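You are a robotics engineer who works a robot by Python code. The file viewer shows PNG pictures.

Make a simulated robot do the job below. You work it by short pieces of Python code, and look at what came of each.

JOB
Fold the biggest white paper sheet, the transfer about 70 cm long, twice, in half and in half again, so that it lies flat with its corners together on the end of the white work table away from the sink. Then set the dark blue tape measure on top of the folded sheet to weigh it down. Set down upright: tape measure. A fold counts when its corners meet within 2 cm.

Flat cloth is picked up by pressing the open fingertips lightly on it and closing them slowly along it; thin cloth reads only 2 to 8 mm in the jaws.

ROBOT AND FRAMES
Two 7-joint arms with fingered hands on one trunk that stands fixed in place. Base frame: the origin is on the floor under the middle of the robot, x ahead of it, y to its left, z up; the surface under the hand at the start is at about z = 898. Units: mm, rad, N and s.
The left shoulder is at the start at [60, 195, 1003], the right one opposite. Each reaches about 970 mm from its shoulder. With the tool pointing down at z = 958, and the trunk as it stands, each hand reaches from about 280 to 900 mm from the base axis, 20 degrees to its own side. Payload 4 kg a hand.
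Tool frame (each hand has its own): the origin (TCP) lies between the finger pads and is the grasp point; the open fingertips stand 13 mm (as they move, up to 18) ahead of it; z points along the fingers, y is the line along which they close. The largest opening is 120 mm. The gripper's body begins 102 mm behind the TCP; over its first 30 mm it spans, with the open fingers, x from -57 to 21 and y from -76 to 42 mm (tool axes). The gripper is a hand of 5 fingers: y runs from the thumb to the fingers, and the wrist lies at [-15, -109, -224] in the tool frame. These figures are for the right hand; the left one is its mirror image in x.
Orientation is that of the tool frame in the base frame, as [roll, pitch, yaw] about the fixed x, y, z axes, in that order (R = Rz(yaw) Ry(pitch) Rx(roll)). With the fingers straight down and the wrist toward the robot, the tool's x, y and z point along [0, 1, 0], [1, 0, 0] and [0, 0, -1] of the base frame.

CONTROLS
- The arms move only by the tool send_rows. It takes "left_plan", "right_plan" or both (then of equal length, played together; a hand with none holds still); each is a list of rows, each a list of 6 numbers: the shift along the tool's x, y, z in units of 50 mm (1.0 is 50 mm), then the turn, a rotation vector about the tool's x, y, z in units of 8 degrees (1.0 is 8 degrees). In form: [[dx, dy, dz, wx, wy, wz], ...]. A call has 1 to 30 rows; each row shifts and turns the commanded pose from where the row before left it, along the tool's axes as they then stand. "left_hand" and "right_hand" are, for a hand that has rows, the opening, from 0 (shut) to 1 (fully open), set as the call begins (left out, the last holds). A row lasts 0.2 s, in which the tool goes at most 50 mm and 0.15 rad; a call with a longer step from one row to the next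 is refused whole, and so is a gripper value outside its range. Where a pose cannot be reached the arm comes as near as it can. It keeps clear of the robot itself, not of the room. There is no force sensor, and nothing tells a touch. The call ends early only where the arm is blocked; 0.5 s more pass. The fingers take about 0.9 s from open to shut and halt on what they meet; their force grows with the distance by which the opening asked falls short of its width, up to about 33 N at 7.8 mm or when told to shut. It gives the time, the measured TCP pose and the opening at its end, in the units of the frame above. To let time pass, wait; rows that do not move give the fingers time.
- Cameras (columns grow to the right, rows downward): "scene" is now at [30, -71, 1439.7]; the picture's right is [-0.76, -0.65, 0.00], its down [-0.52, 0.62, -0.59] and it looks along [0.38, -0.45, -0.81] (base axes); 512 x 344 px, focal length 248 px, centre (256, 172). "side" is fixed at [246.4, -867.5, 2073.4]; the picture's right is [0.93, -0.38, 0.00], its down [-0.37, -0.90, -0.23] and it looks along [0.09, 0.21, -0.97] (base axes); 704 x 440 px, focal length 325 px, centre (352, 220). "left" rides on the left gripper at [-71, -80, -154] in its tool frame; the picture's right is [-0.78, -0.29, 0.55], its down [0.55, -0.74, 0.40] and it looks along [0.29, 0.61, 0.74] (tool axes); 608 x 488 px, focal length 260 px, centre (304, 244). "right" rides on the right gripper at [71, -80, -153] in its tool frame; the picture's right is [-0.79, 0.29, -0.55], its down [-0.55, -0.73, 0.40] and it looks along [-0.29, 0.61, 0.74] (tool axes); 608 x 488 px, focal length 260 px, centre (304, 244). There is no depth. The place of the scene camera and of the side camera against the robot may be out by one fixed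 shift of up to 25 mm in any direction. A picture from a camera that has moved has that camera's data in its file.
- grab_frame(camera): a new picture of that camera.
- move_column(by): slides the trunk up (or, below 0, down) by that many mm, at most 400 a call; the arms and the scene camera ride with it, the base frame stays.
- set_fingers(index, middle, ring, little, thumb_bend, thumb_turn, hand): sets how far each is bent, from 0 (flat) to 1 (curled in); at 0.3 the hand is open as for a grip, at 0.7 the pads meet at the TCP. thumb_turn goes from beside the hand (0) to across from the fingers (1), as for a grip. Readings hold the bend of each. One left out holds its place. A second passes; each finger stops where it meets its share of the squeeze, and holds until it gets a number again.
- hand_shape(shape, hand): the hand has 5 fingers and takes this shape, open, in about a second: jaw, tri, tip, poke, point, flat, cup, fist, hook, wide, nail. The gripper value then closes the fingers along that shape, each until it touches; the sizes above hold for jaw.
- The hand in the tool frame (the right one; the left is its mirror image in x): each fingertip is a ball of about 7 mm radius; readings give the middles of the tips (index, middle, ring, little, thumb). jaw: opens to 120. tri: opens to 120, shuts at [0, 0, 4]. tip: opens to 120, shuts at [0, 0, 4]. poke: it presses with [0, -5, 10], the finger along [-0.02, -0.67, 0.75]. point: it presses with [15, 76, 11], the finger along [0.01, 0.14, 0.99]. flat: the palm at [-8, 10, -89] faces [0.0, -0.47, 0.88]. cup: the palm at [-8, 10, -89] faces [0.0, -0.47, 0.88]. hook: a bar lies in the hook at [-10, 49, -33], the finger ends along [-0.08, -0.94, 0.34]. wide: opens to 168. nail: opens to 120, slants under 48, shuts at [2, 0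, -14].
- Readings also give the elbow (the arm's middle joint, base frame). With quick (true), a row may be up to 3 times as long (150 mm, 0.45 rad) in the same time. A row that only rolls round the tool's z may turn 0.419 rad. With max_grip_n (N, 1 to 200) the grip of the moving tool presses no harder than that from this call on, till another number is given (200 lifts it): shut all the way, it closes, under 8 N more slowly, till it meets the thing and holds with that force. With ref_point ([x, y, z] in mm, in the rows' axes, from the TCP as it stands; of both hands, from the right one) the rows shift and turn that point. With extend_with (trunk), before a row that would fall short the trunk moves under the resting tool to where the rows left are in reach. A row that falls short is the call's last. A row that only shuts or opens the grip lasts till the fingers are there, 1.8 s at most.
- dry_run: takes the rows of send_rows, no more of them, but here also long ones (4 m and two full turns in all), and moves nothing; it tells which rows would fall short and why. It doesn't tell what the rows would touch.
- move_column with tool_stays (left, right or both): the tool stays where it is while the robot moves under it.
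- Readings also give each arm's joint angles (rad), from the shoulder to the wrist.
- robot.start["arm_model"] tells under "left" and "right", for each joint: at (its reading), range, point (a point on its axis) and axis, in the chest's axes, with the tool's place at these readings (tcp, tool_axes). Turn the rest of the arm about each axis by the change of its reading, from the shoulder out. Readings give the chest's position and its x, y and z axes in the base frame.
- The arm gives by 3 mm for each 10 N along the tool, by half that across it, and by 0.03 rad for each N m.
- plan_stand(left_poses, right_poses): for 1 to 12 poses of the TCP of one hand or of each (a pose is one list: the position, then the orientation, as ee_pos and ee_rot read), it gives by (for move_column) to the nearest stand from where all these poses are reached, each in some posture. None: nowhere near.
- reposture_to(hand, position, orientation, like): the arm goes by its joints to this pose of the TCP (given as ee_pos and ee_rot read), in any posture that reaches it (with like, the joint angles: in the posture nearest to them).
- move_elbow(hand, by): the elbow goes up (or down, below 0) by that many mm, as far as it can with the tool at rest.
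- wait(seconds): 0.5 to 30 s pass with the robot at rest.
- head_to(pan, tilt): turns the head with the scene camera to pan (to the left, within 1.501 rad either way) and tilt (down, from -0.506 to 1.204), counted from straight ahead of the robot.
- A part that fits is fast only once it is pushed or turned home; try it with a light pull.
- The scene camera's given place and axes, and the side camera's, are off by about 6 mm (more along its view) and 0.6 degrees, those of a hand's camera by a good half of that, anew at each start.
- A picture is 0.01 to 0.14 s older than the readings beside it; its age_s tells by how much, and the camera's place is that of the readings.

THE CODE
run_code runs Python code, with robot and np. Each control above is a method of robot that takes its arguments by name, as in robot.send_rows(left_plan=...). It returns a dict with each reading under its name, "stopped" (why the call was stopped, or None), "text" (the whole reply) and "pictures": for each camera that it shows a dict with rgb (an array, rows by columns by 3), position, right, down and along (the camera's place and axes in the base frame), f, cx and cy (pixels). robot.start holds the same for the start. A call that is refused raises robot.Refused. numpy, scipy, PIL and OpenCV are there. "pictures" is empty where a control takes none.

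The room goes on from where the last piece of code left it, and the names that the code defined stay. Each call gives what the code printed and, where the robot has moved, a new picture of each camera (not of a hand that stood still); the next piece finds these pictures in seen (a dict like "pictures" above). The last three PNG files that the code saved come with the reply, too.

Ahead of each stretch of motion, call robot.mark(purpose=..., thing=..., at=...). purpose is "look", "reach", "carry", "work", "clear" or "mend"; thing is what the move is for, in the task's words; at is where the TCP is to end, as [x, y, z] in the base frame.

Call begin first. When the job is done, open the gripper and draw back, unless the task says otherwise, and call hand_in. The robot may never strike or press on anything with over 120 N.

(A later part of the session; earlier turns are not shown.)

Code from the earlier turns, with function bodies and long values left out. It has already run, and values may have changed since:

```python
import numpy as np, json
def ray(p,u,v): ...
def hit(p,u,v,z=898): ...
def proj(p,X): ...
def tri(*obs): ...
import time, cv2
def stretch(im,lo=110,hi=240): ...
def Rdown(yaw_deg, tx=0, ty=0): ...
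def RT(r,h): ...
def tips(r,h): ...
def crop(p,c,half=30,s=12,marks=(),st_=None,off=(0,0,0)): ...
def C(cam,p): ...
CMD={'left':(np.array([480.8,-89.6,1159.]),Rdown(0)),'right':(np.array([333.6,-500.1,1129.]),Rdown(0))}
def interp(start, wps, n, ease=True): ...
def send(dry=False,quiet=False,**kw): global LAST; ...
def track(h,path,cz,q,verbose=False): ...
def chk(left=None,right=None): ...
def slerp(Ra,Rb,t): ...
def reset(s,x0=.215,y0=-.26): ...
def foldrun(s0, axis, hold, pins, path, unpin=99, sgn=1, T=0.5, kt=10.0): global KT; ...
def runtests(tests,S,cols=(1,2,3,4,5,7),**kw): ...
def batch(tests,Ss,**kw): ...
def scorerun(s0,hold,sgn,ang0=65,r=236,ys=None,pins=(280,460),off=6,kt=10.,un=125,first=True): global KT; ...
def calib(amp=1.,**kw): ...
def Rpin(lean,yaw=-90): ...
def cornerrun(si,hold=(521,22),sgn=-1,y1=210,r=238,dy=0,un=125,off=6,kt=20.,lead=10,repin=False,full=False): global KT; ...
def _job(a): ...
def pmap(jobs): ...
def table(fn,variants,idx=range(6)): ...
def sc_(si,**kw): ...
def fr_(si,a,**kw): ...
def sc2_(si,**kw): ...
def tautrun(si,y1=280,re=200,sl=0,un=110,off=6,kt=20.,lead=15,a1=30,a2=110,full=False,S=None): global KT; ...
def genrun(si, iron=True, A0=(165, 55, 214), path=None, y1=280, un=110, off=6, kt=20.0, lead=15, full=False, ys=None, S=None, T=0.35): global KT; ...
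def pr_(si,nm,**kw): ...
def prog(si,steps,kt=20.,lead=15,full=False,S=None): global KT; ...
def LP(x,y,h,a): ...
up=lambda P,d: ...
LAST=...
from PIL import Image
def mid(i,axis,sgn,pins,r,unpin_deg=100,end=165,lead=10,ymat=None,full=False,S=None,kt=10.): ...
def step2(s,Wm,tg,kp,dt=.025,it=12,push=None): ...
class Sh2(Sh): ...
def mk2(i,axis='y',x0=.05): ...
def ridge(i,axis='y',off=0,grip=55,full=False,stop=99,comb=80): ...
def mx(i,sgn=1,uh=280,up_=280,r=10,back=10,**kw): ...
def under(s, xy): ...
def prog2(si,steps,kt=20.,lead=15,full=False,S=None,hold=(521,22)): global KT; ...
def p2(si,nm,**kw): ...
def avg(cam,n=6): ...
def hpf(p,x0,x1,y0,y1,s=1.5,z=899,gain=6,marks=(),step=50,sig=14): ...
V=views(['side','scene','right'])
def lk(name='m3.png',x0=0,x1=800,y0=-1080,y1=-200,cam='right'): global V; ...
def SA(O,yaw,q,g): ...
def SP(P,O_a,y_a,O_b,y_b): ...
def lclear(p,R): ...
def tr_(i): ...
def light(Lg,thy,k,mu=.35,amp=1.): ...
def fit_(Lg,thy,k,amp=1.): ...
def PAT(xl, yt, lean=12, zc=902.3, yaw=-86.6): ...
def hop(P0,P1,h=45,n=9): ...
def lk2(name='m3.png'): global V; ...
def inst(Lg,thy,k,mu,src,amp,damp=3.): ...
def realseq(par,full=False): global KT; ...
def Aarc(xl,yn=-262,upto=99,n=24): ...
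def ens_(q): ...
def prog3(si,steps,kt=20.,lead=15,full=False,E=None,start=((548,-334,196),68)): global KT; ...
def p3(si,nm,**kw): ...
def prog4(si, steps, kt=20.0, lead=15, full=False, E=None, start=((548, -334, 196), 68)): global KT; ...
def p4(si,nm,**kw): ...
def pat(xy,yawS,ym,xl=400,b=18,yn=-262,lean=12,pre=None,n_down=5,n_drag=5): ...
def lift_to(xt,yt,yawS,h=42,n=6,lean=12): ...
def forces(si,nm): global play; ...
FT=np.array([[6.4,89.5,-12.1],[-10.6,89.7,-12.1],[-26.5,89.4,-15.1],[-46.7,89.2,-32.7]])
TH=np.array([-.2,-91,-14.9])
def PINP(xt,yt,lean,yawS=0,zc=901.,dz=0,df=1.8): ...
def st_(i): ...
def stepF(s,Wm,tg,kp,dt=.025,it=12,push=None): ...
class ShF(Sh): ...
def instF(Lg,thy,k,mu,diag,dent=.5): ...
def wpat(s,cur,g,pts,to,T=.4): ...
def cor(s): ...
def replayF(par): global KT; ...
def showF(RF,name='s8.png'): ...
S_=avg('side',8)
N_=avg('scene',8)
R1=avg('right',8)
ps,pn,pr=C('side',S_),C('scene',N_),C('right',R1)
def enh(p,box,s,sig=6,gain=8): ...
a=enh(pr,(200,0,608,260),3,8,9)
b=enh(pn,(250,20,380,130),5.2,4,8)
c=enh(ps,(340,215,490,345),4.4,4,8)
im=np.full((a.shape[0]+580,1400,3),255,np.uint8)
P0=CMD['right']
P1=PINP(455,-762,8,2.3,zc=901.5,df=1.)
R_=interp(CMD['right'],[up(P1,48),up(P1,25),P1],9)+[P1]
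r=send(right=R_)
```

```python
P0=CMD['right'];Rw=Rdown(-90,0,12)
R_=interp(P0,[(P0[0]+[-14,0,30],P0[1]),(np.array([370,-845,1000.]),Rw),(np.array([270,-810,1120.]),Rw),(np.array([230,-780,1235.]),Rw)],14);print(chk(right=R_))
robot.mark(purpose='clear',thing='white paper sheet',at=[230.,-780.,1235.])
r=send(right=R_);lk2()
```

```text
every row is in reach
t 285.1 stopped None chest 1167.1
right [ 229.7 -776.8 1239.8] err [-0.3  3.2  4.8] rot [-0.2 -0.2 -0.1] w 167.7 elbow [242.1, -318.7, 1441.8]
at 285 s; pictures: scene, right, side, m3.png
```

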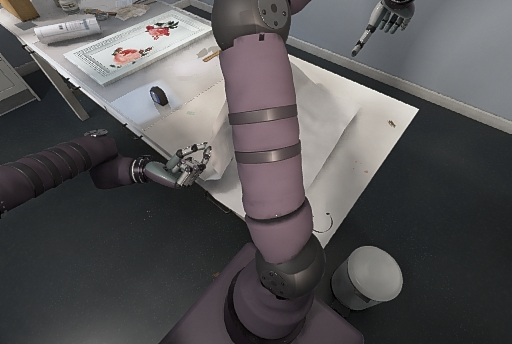

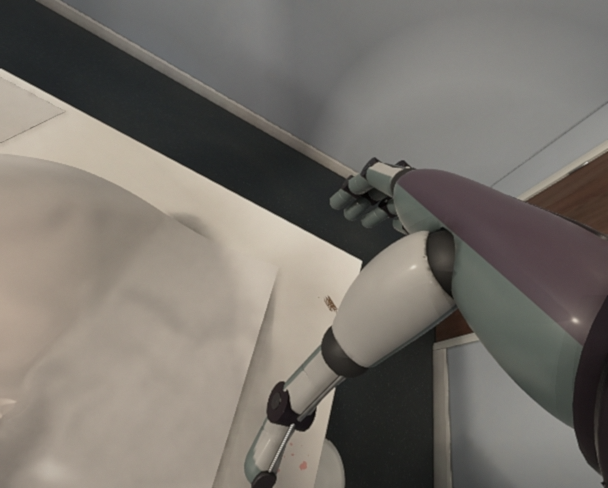

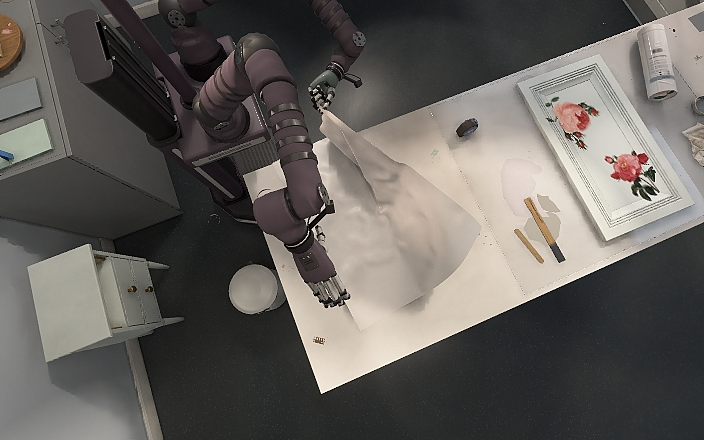

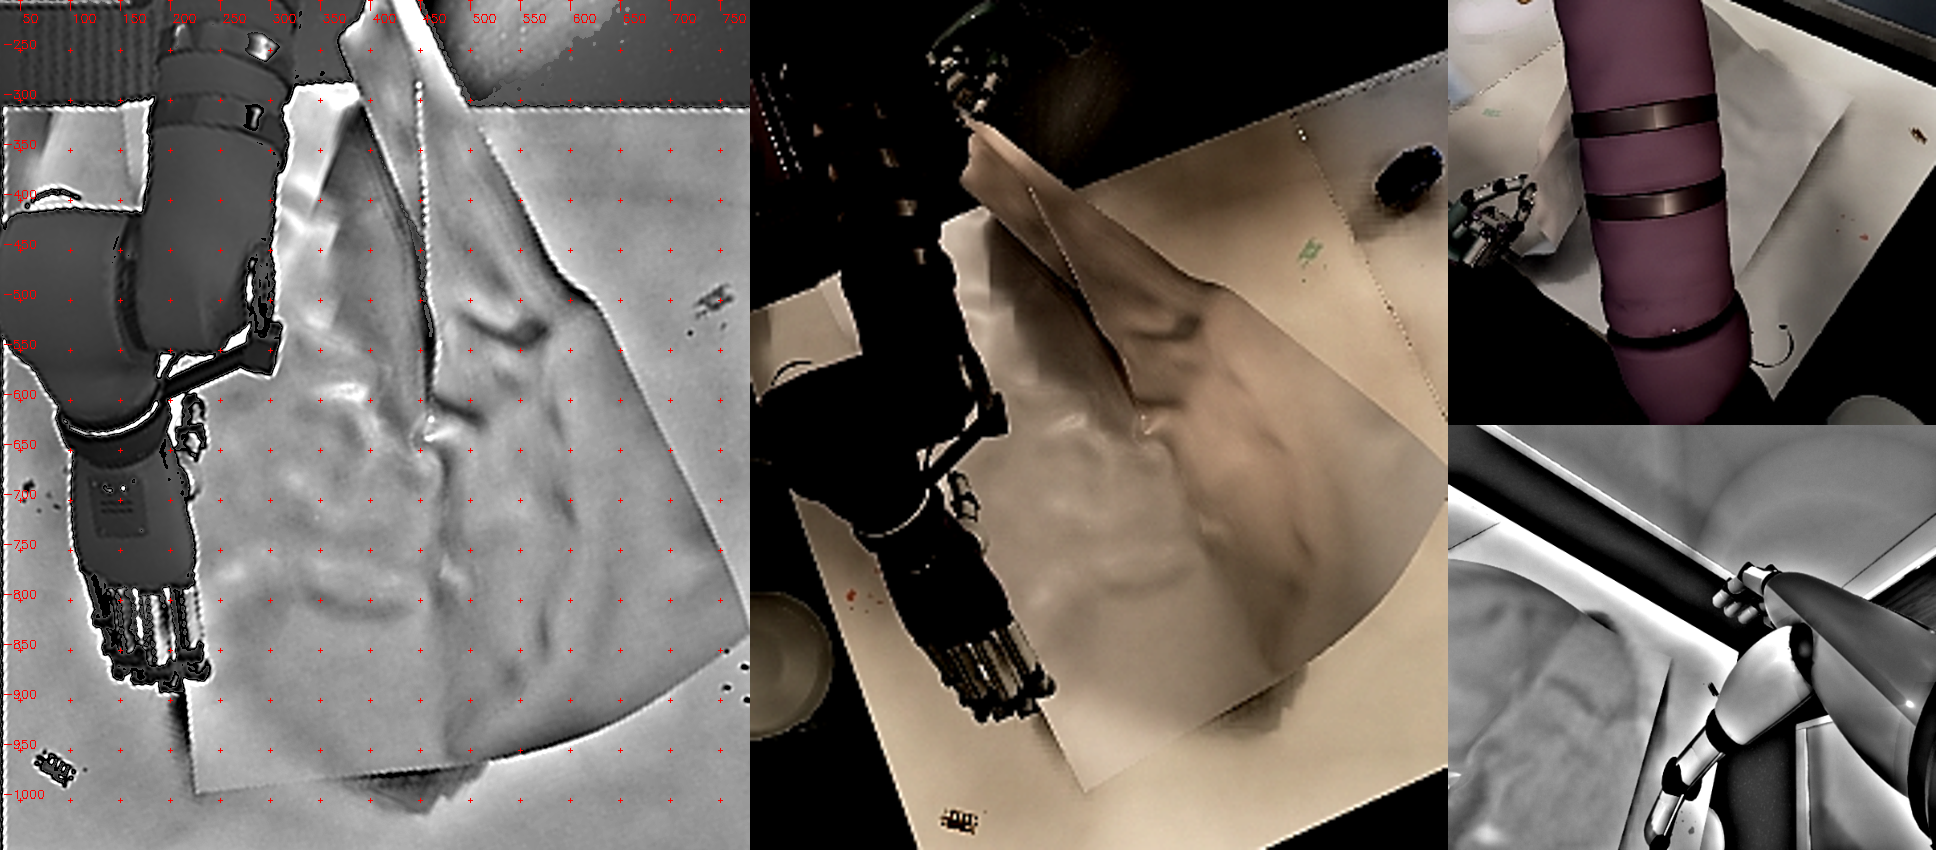

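```python
S_=avg('side',8);N_=avg('scene',8);L_=avg('left',4);ps,pn,pl=C('side',S_),C('scene',N_),C('left',L_)
a=crop(ps,(375,170),80,6,st_=(80,230));b=crop(pn,(215,140),60,8,st_=(50,220))
Image.fromarray(np.hstack([a,b])).save('m8.png')
Image.fromarray(stretch(L_['rgb'],20,220)).resize((1216,976),Image.BICUBIC).save('m9.png')
```

```text
at 285 s; pictures: m8.png, m9.png
```

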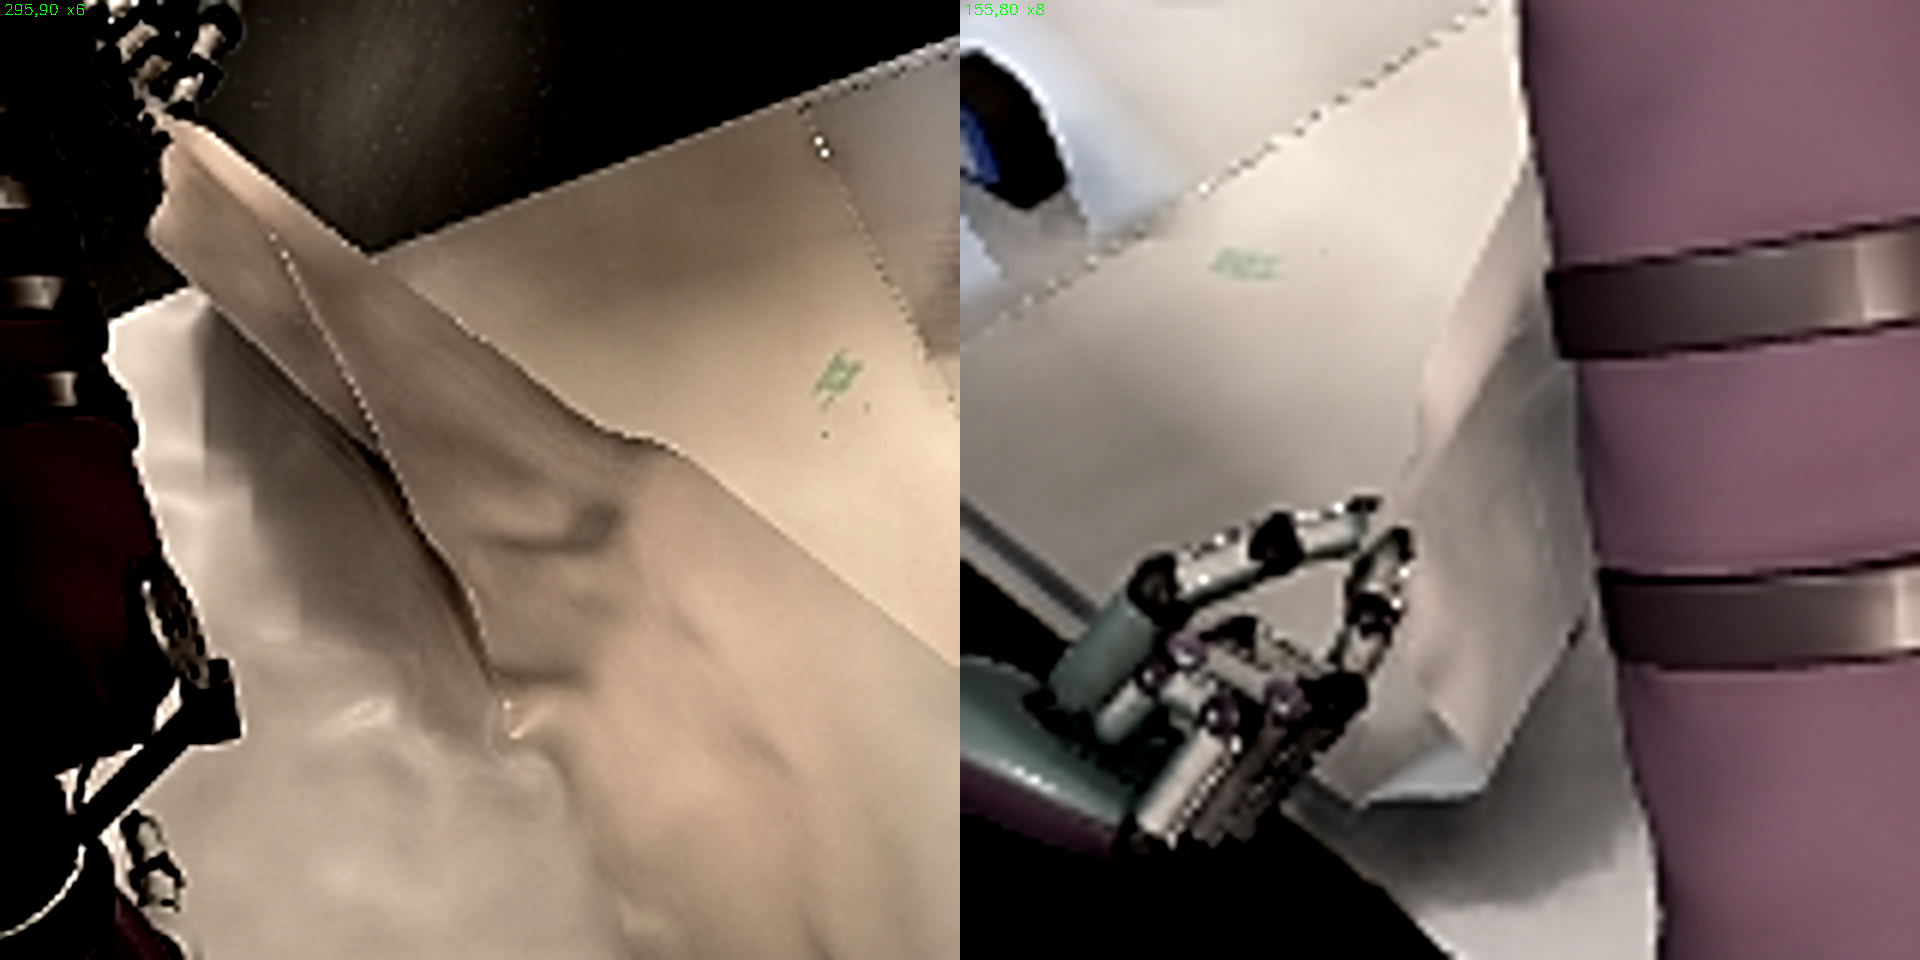

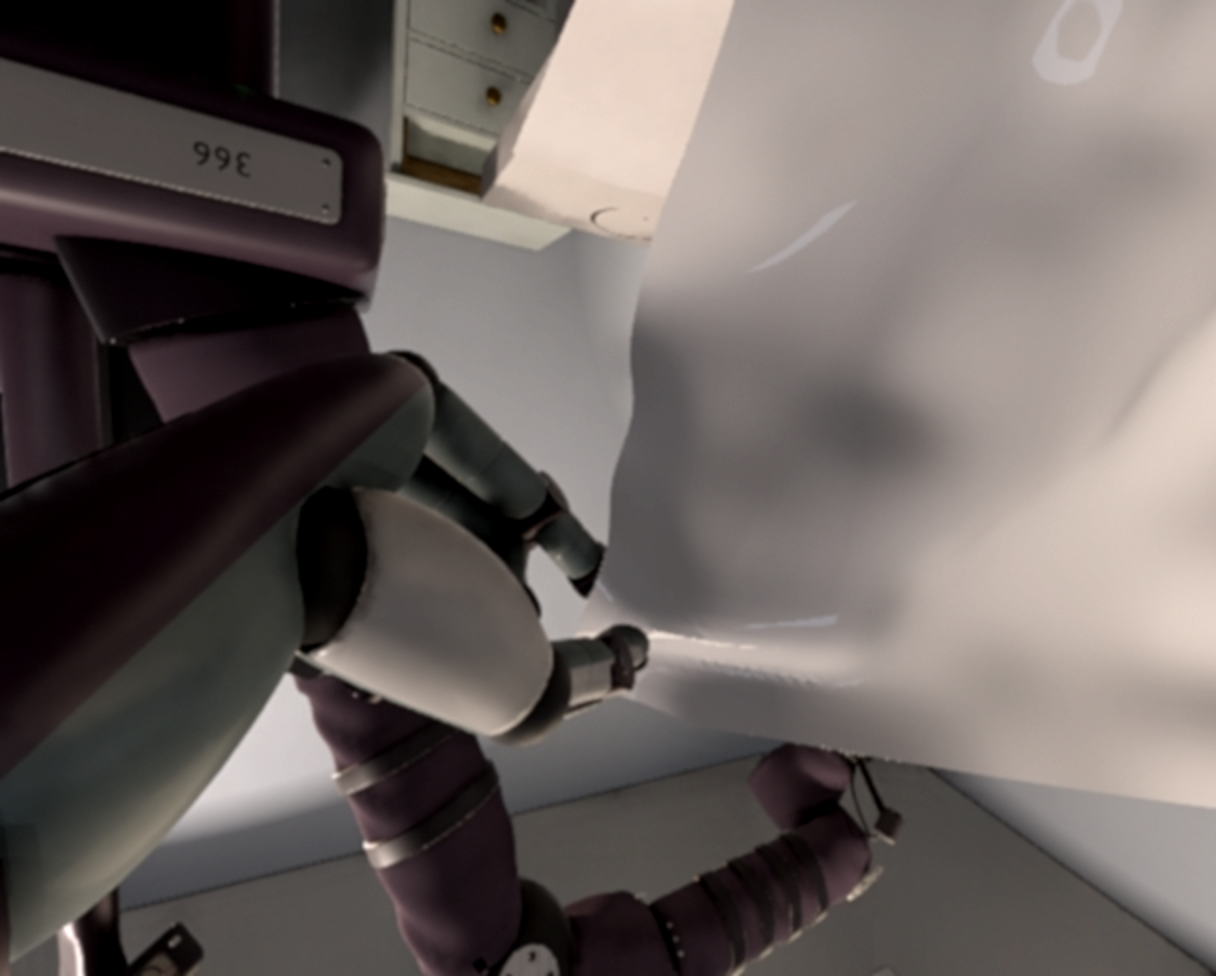

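```python
R1=avg('right',6);pr=C('right',R1)
a=enh(ps,(310,100,510,340),4,4,7);b=enh(pr,(0,100,320,488),2.47,8,9)
Image.fromarray(np.hstack([a[:958],b[:958]])).save('m10.png')
```

```text
at 285 s; pictures: m10.png
```

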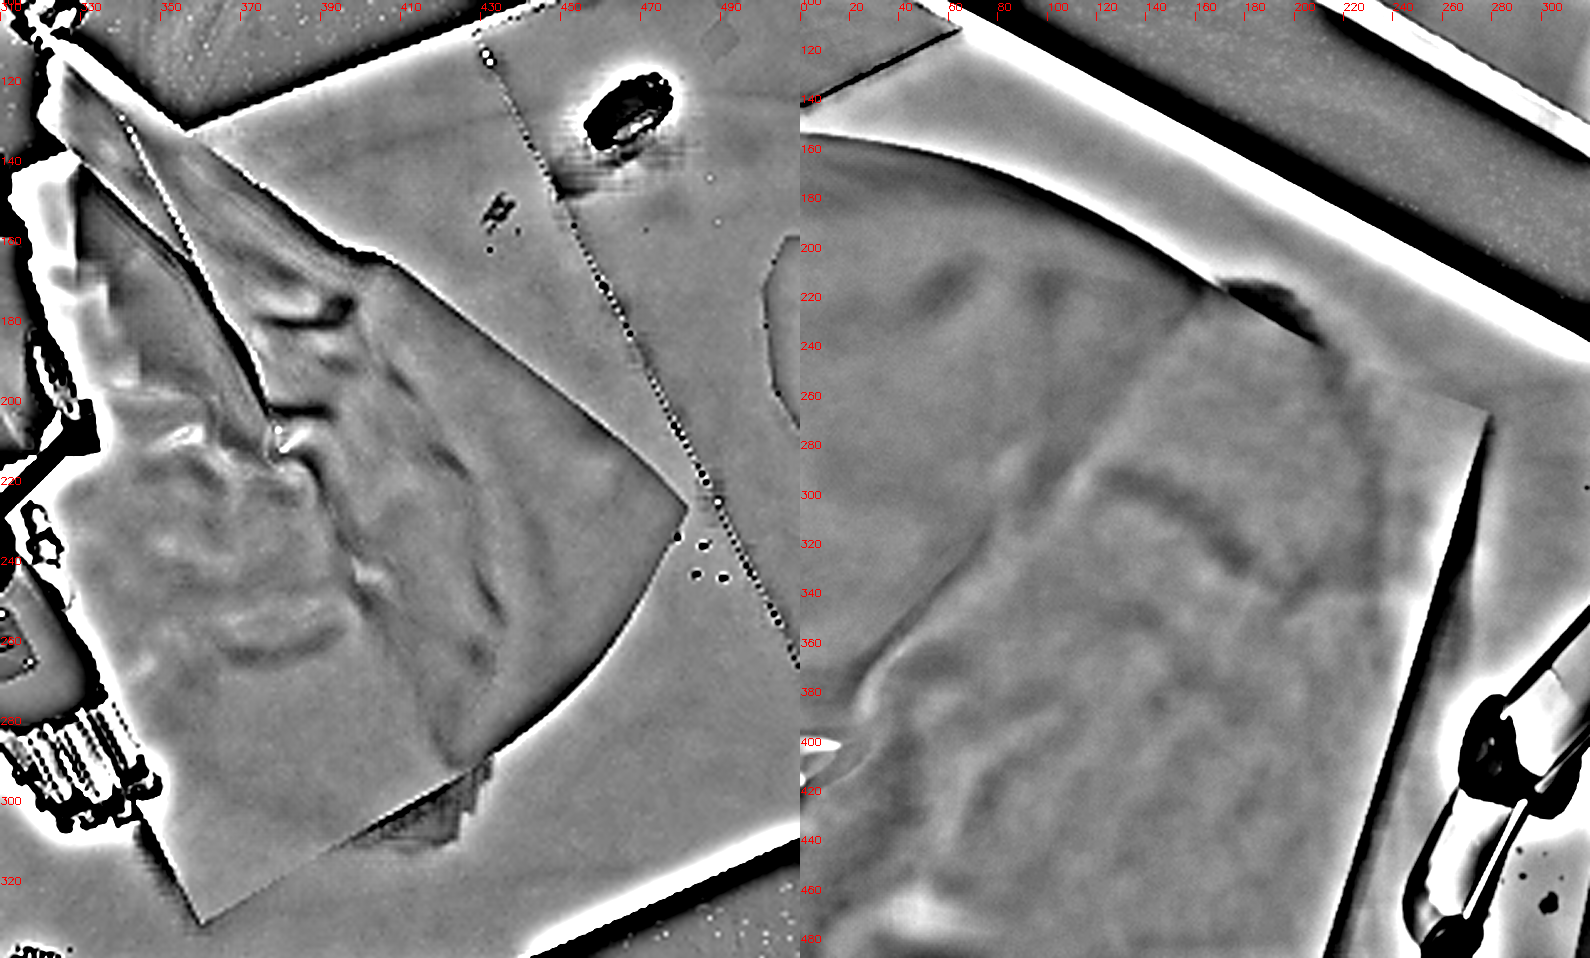

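```python
def curve3(pa,ca,pb,cb,zs=np.arange(890,1200,2.)):
    cb=np.array(cb,float);t=np.linspace(0,len(cb)-1,400);cbd=np.stack([np.interp(t,range(len(cb)),cb[:,k]) for k in(0,1)],1);out=[]
    for u,v in ca:
        X=np.array([hit(pa,u,v,z) for z in zs]);d=np.array([np.linalg.norm(cbd-proj(pb,x),axis=1).min() for x in X]);out.append(np.r_[X[d.argmin()],d.min()])
    return np.array(out)
sd=np.array([(200,924),(300,868),(400,812),(468,772),(540,722),(590,675),(630,618),(688,508)])/4+[310,100]
rc=(np.array([(1490,412),(1400,375),(1320,345),(1220,290),(1120,228),(1000,172),(900,145),(800,133),(700,128)])-[800,0])/2.47+[0,100]
print(curve3(ps,sd,pr,rc).round())
print(tri((ps,310+280/4,100+445/4),(pr,2,401)))
```

```text
[[ 225. -991.  912.    0.]
 [ 321. -982.  912.    0.]
 [ 418. -972.  920.    0.]
 [ 480. -962.  944.    0.]
 [ 544. -945.  982.    0.]
 [ 590. -925. 1010.    0.]
 [ 636. -896. 1022.    0.]
 [ 746. -832.  968.   44.]]
(array([ 442. , -647.6,  979.5]), [array([-0. , -0.4]), array([ 1.6, -1. ])])
at 285 s; pictures: none, as the robot has not moved
```

```python
pL,RL=RT(LAST,'left');T_=tips(LAST,'left')[[0,4]];c0=T_.mean(0)
def onplane(u,v):
    o,d=ray(pl,u,v);n=RL[:,1];return o+d*((c0-o)@n)/(d@n)
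uin=np.array([np.cos(np.radians(55)),0,-np.sin(np.radians(55))])
for nm,(u,v) in dict(near1=(600,600),near2=(612,500),near3=(585,625),ad1=(622,695),ad2=(700,725),ad3=(850,755)).items():
    X=onplane(u/2,v/2)-c0;print(nm,'inward',round(X@uin),'along -y',round(-X[1]))
Image.fromarray(crop(pl,(315,315),60,8,marks=T_,st_=(30,200))).save('m11.png')
def FLAT(xt,yt,yaw=0,phi=12,zc=901.,tip=(-11,128,-20)):
    R=Rdown(yaw,-phi,0)
    if (R[:,2]@[np.cos(np.radians(yaw)),np.sin(np.radians(yaw)),0])<0: R=Rdown(yaw,phi,0)
    return np.array([xt,yt,zc])-R@np.array(tip,float),R
for yaw in (0,-15):
    P=FLAT(460,-720,yaw);path=interp(CMD['right'],[up(P,120),P],20);print(yaw,P[0],P[1][:,2].round(2),chk(right=path)[:200]);print(track('right',path,1166,LAST['right_joint angles'],False))
track('right',path[::-1][::3][::-1],1166,LAST['right_joint angles'],True)
```

```text
near1 inward 30 along -y -21
near2 inward 72 along -y -34
near3 inward 16 along -y -21
ad1 inward -49 along -y 18
ad2 inward -121 along -y 99
ad3 inward -431 along -y 520
0 [ 339.  -709.   854.8] [ 0.2  0.  -1. ] every row is in reach
(np.float64(0.0), np.float64(0.71), np.float64(0.49))
-15 [ 345.9 -678.   854.8] [ 0.2 -0.1 -1. ] every row is in reach
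(np.float64(0.0), np.float64(0.53), np.float64(0.48))
   [ 246.6 -765.4 1220.9] e0.0 [-0.19, 0.51, -1.87, 1.46, 0.84, 0.83, -0.2] elbow [ 225.1 -306.2 1459.7] wrist [ 174.8 -658.3 1434. ]
   [ 336.3 -686.5 1058.9] e0.0 [-0.81, -0.17, -1.79, 1.86, 0.46, 0.26, -0.95] elbow [  40.6 -382.7 1466.5] wrist [ 197.  -628.1 1257. ]
   [ 345.9 -678.   854.8] e0.0 [-1.15, -0.77, -2.04, 1.86, -0.08, 0.07, -1.16] elbow [ -15.7 -510.5 1309.1] wrist [ 194.5 -653.  1051. ]
at 285 s; pictures: scene, side, m11.png
```

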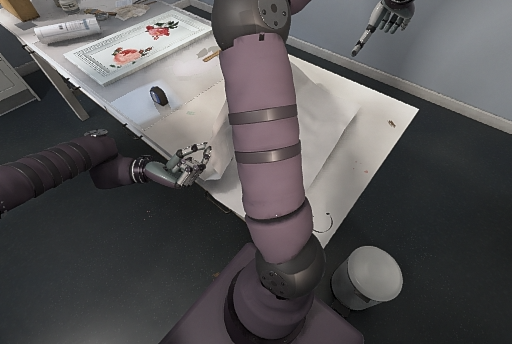

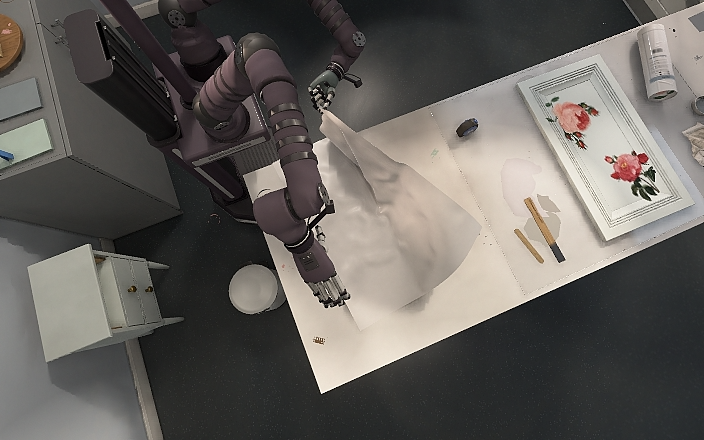

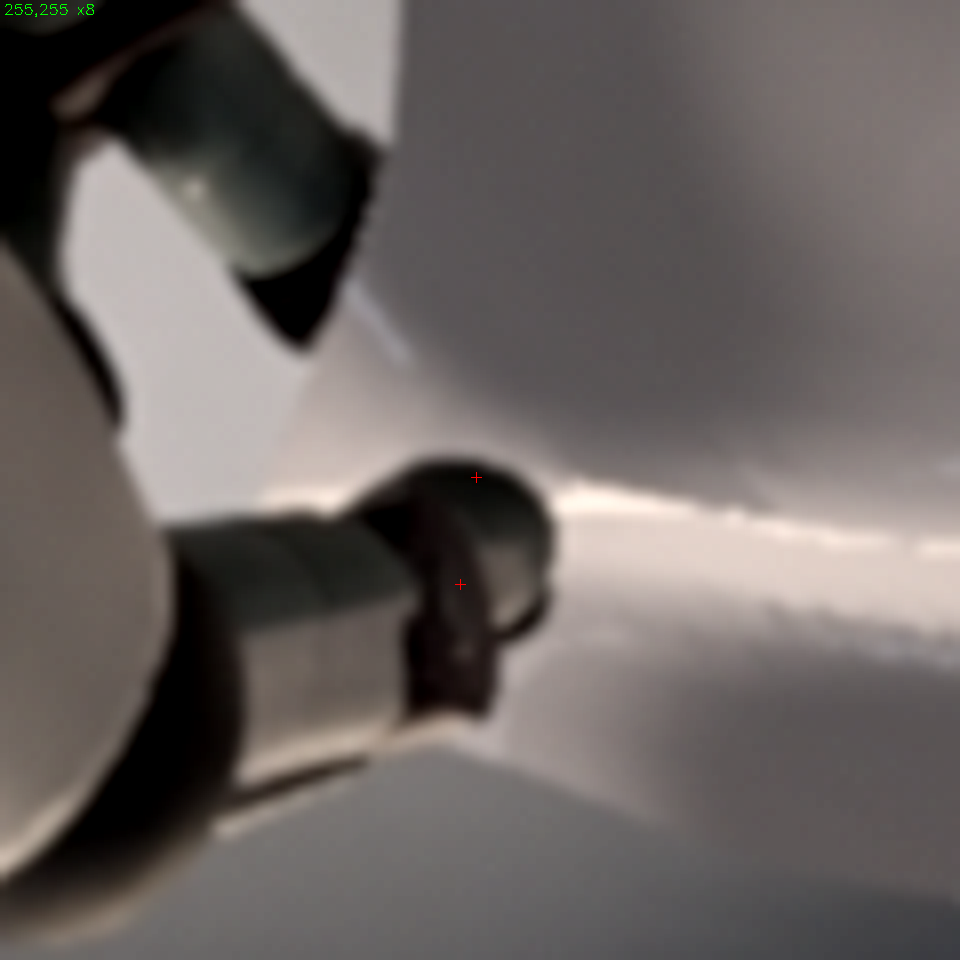

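```python
robot.mark(purpose='reach',thing='white paper sheet',at=[330.,-700.,960.])
r=robot.hand_shape(shape='flat',hand='right');FL=np.array(r['right_fingertips']);print(FL,r['right_bend'])
for phi in (0,8,12,16):
    p,R=FLAT(460,-715,0,phi,tip=FL[1]);print(phi,(p+np.vstack([FL,[[71,-80,-153],[0,-47,-102],[-15,-109,-224]]])@R.T-[0,0,899]).round().tolist())
```

```text
[[ 11.3 114.  -22.8]
 [-11.3 125.  -16.9]
 [-33.  118.6 -24.1]
 [-54.3  91.5 -38.5]
 [ 57.6  70.6 -52.8]] [0.02, 0.02, 0.0, 0.02, 0.32, 0.1]
0 [[449.0, -692.0, 8.0], [460.0, -715.0, 2.0], [454.0, -737.0, 9.0], [426.0, -758.0, 24.0], [406.0, -646.0, 38.0], [255.0, -633.0, 138.0], [288.0, -704.0, 87.0], [226.0, -719.0, 209.0]]
8 [[448.0, -692.0, 6.0], [460.0, -715.0, 2.0], [453.0, -737.0, 8.0], [424.0, -758.0, 19.0], [401.0, -646.0, 30.0], [238.0, -633.0, 108.0], [278.0, -704.0, 62.0], [199.0, -719.0, 175.0]]
12 [[448.0, -692.0, 5.0], [460.0, -715.0, 2.0], [452.0, -737.0, 8.0], [423.0, -758.0, 16.0], [399.0, -646.0, 26.0], [231.0, -633.0, 93.0], [274.0, -704.0, 49.0], [188.0, -719.0, 156.0]]
16 [[448.0, -692.0, 5.0], [460.0, -715.0, 2.0], [452.0, -737.0, 7.0], [422.0, -758.0, 14.0], [398.0, -646.0, 22.0], [225.0, -633.0, 76.0], [271.0, -704.0, 36.0], [178.0, -719.0, 137.0]]
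at 286 s; pictures: scene, right, side
```

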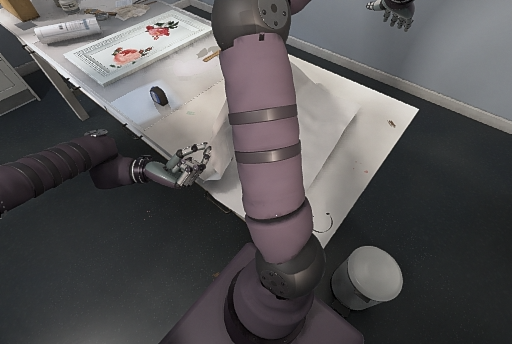

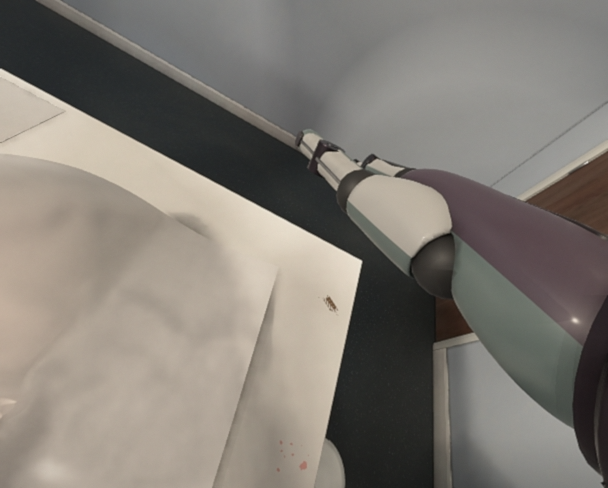

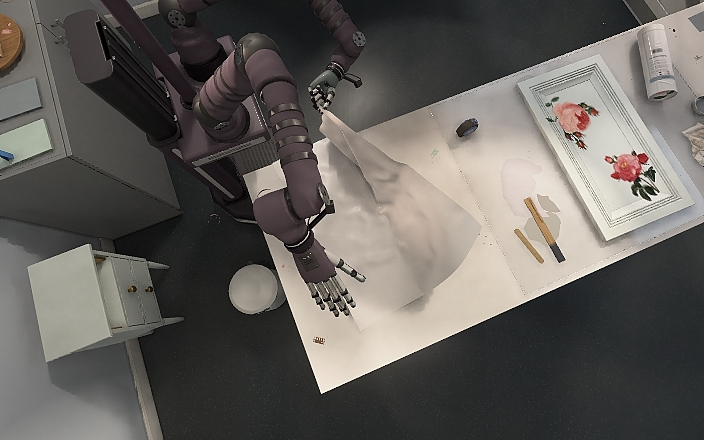

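```python
r=robot.set_fingers(index=.05,middle=.025,ring=.04,little=.11,thumb_turn=.24,hand='right');FL=np.array(r['right_fingertips']);print(FL,r['right_bend'])
for phi in (8,12,16):
    p,R=FLAT(460,-715,0,phi,tip=FL[1]);print(phi,(p+FL@R.T-[0,0,899]).round().tolist())
```

```text
[[ 11.8 110.3 -18.9]
 [-11.3 125.  -16.9]
 [-32.7 114.2 -18. ]
 [-51.9  89.9 -36.1]
 [ 45.6  75.1 -52.6]] [0.05, 0.02, 0.02, 0.06, 0.32, 0.01]
8 [[445.0, -692.0, 2.0], [460.0, -715.0, 2.0], [449.0, -736.0, 2.0], [423.0, -756.0, 16.0], [406.0, -658.0, 30.0]]
12 [[445.0, -692.0, 1.0], [460.0, -715.0, 2.0], [449.0, -736.0, 1.0], [422.0, -756.0, 13.0], [404.0, -658.0, 27.0]]
16 [[445.0, -692.0, -0.0], [460.0, -715.0, 2.0], [449.0, -736.0, 0.0], [421.0, -756.0, 11.0], [402.0, -658.0, 23.0]]
at 288 s; pictures: scene, right, side
```

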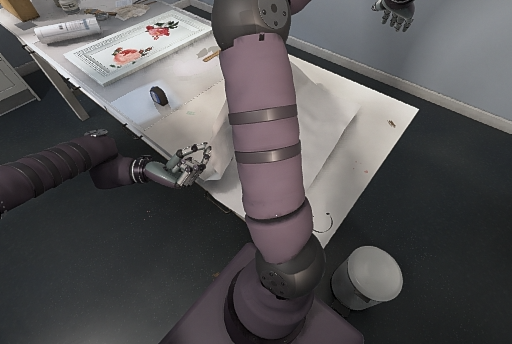

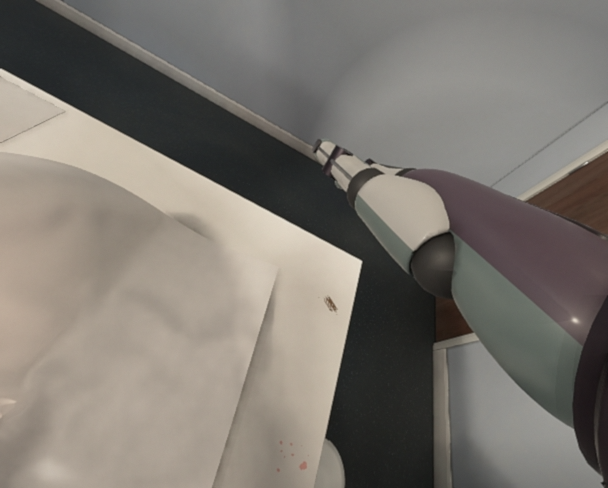

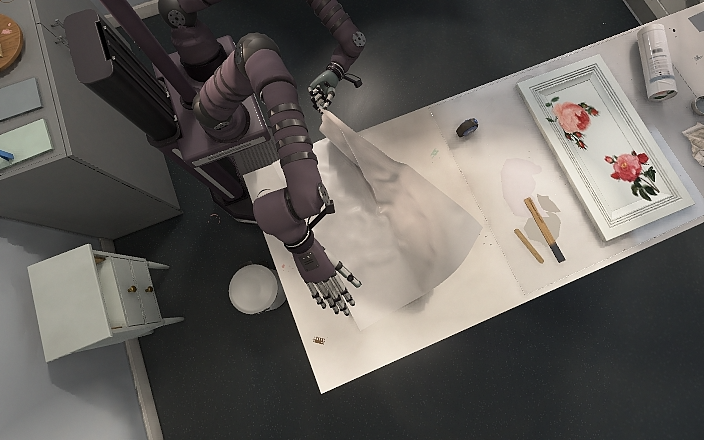

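```python
PH=FLAT(440,-715,3,12,zc=1000,tip=FL[1])
R_=interp(CMD['right'],[(PH[0]+[-45,-10,110],slerp(CMD['right'][1],PH[1],.8)),(PH[0]+[-15,0,30],PH[1]),PH],16);print(chk(right=R_))
print([np.round(p+R@FL[1]).tolist() for p,R in R_[::2]])
robot.mark(purpose='reach',thing='white paper sheet',at=list(map(float,PH[0])))
r=send(right=R_);print(np.round(tips(r,'right'),1));lk2()
```

```text
every row is in reach
[[223.0, -902.0, 1248.0], [247.0, -890.0, 1241.0], [280.0, -871.0, 1224.0], [317.0, -843.0, 1195.0], [353.0, -808.0, 1156.0], [383.0, -770.0, 1114.0], [409.0, -734.0, 1064.0], [431.0, -715.0, 1017.0]]
t 291.9 stopped None chest 1167.4
right [ 320.8 -708.1  957.2] err [-0.   1.8 -0.3] rot [-0.1 -0.1 -0. ] w 44.2 elbow [-35.0, -490.5, 1336.3]
[[ 424.  -690.9  998.7]
 [ 439.9 -713.1  999.9]
 [ 428.7 -735.4 1000.9]
 [ 397.2 -754.6 1001.9]
 [ 380.8 -659.2 1024.3]]
at 292 s; pictures: scene, right, side, m3.png
```

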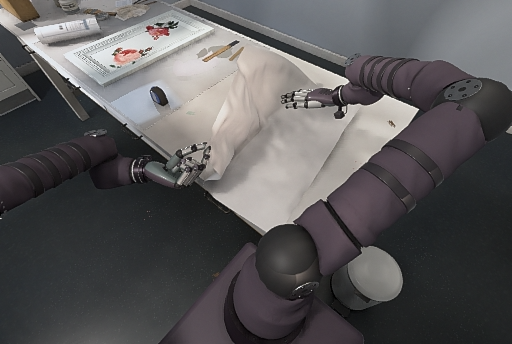

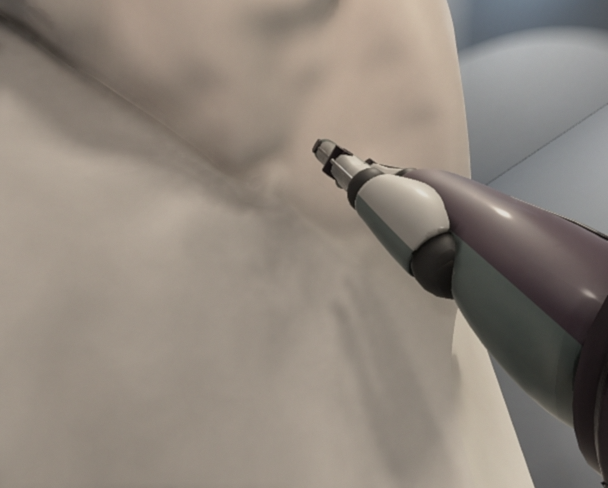

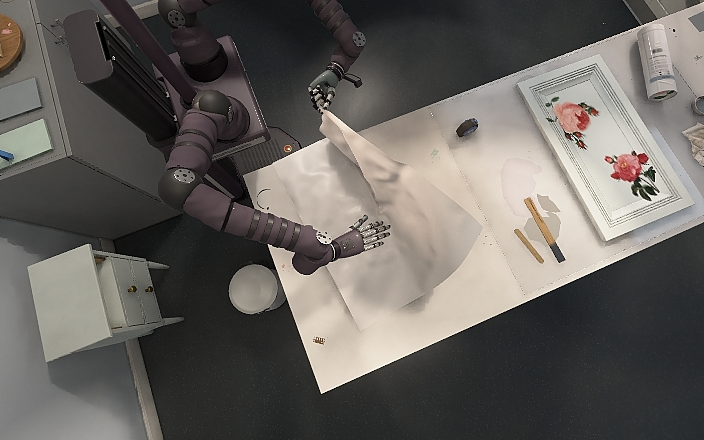

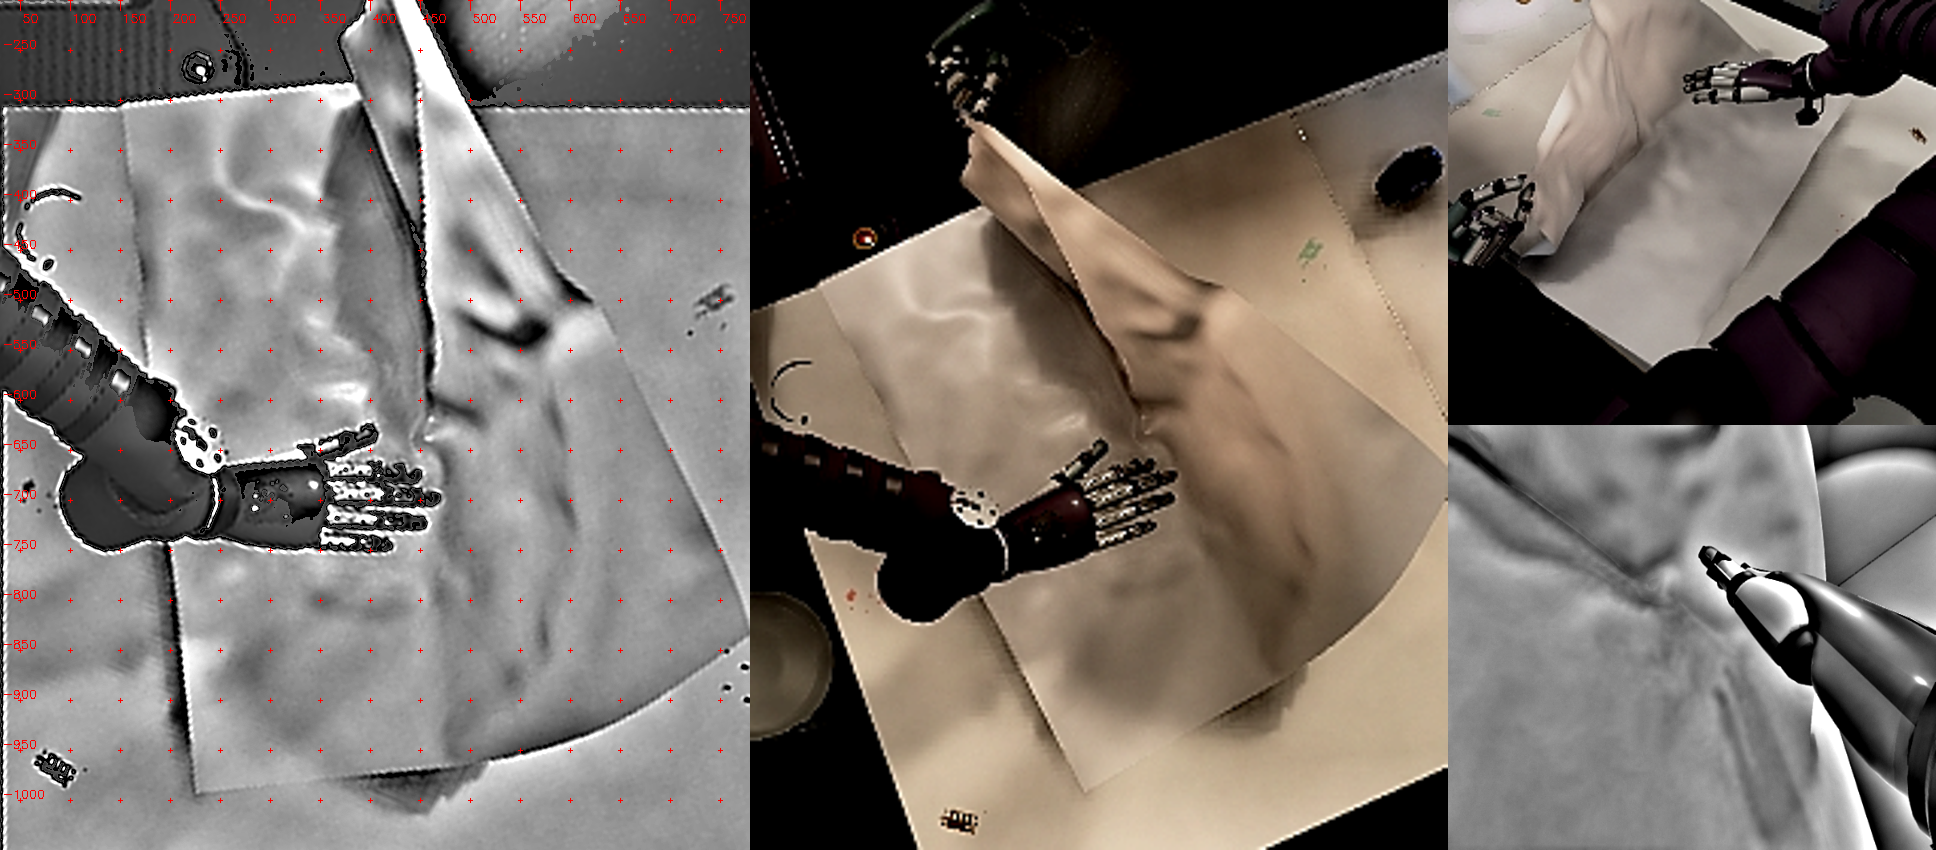

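```python
S_=avg('side',8);N_=avg('scene',8);R1=avg('right',6);ps,pn,pr=C('side',S_),C('scene',N_),C('right',R1)
a=enh(pn,(180,30,340,230),4.6,4,7);b=enh(pr,(130,60,480,400),2.7,10,11)
Image.fromarray(np.hstack([a[:915],b[:915]])).save('m10.png')
print(tri((ps,379,212),(pr,252,205)),tri((ps,379,212),(pn,260,128)))
```

```text
(array([ 451.6, -637.1,  895.7]), [array([0.2, 1.1]), array([-2.2, -2.9])]) (array([ 464.2, -626.3,  888.7]), [array([ 2. , -2.3]), array([2.7, 1. ])])
at 292 s; pictures: m10.png
```

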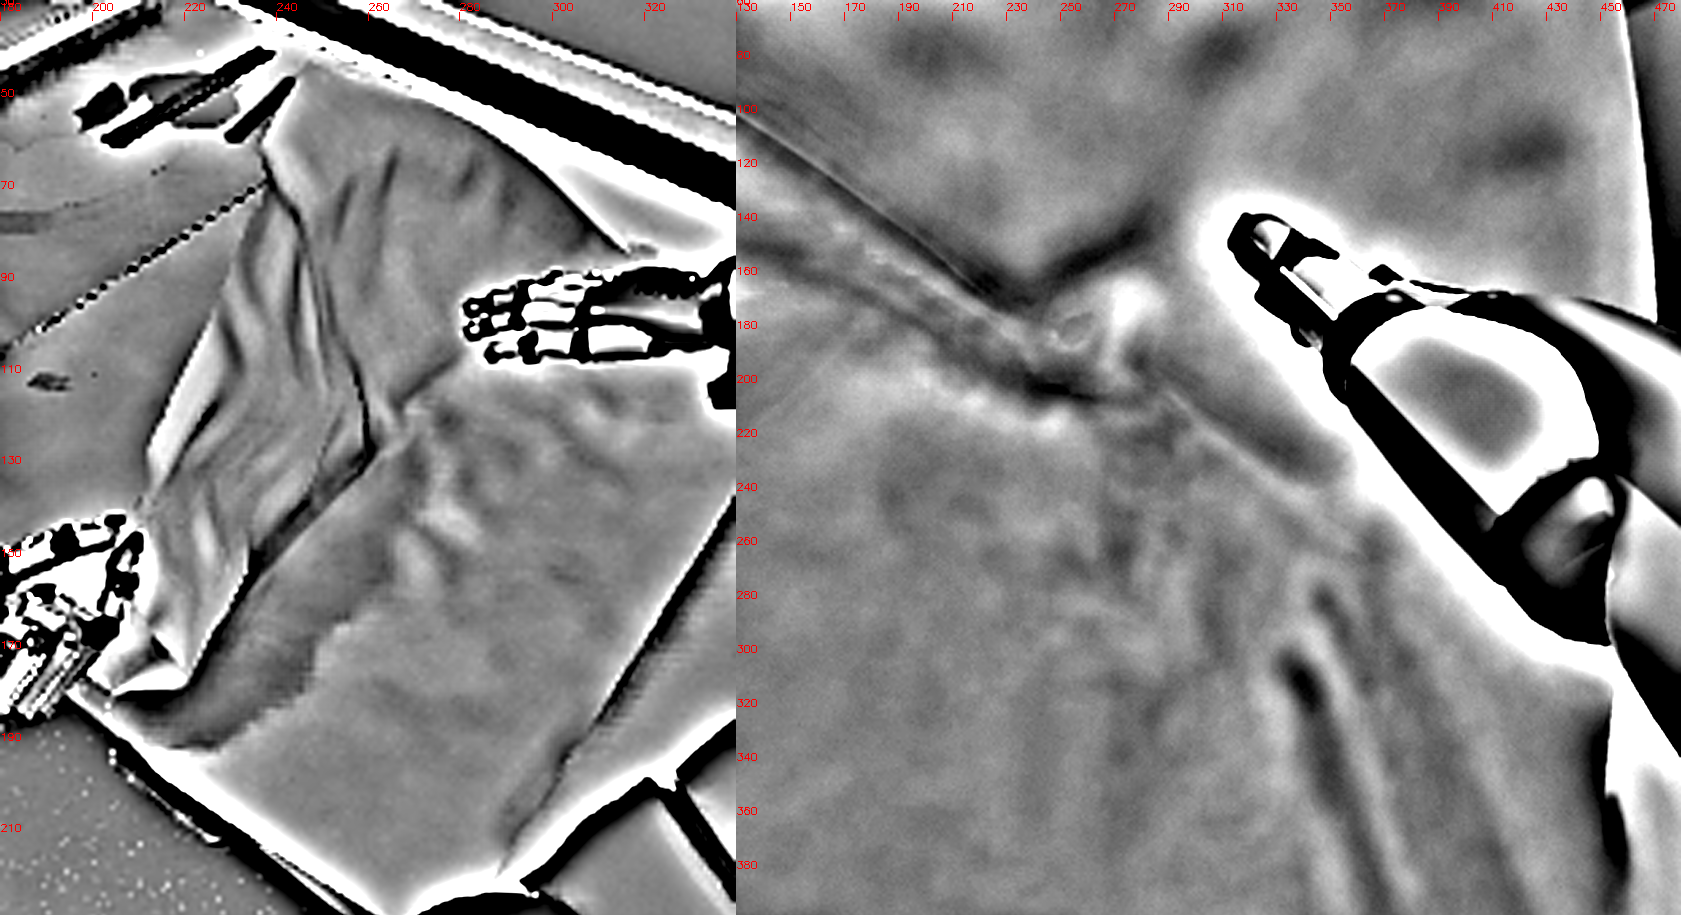

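```python
for z in (900,920):
    print(z,[hit(pr,u,v,z)[:2].round().tolist() for u,v in((130,103),(190,142),(230,172),(250,203),(285,207),(320,230),(348,247),(365,270),(420,330),(452,345))])
print([hit(pn,u,v,900)[:2].round().tolist() for u,v in((260,130),(267,119),(280,109),(317,84),(240,148),(205,181),(288,221),(320,165))])
print('far kink',tri((ps,427,293),(pn,317,84)),tri((ps,427,293),(pr,453,345)))
print('D',tri((ps,482,227),(pn,246,44)),'dent',tri((ps,405,165),(pn,229,85)))
```

```text
900 [[458.0, -482.0], [468.0, -546.0], [469.0, -598.0], [445.0, -638.0], [482.0, -675.0], [490.0, -732.0], [500.0, -782.0], [481.0, -817.0], [447.0, -926.0], [465.0, -1002.0]]
920 [[431.0, -499.0], [440.0, -556.0], [441.0, -603.0], [419.0, -638.0], [453.0, -672.0], [460.0, -722.0], [469.0, -767.0], [451.0, -798.0], [421.0, -896.0], [437.0, -964.0]]
[[462.0, -606.0], [480.0, -672.0], [476.0, -754.0], [449.0, -1000.0], [459.0, -488.0], [451.0, -305.0], [154.0, -366.0], [192.0, -609.0]]
far kink (array([ 461.7, -970.7,  920.7]), [array([-5.4,  4.6]), array([-5.1, -2. ])]) (array([ 469.6, -975.1,  912.6]), [array([-3.3,  4.9]), array([ -5.4, -14.5])])
D (array([ 712.7, -830.5, 1059.8]), [array([ 1.9, -2.4]), array([2., 1.])]) dent (array([ 558.7, -559.4, 1083.5]), [array([ 0.1, -0.1]), array([0.1, 0.1])])
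at 292 s; pictures: none, as the robot has not moved
```

```python
P0=FLAT(465,-725,5,12,zc=898,tip=FL[1]);P1=FLAT(484,-722,1,12,zc=898,tip=FL[1])
R_=interp(CMD['right'],[(P0[0]+[-6,0,40],P0[1]),P0],7)+[P0]+interp(P0,[P1],5);print(chk(right=R_))
robot.mark(purpose='work',thing='white paper sheet',at=list(map(float,P1[0])))
r=send(right=R_);print(np.round(tips(r,'right'),1));
def lk3(name='m3.png'):
    global V;V={c:avg(c,2) for c in('side','scene','right')}
    a=hpf(C('side',V['side']),30,780,-1050,-200,1.0,gain=3,sig=25);h=a.shape[0]
    b=np.array(Image.fromarray(stretch(V['scene']['rgb'],60,240)).crop((160,10,390,240)).resize((h,h),Image.BICUBIC))
    Image.fromarray(np.hstack([a,b])).save(name)
lk3()
```

```text
every row is in reach
t 295.0 stopped None chest 1167.4
right [ 364.5 -711.7  859.8] err [-0.6  1.1  4.3] rot [-1.2 -0.5 -0.3] w 44.7 elbow [-12.3, -530.1, 1266.5]
[[ 467.8 -698.7  904.1]
 [ 484.4 -717.7  907.3]
 [ 471.1 -742.   905.8]
 [ 438.5 -760.2  906.4]
 [ 424.6 -664.1  927.7]]
at 296 s; pictures: scene, right, side, m3.png
```

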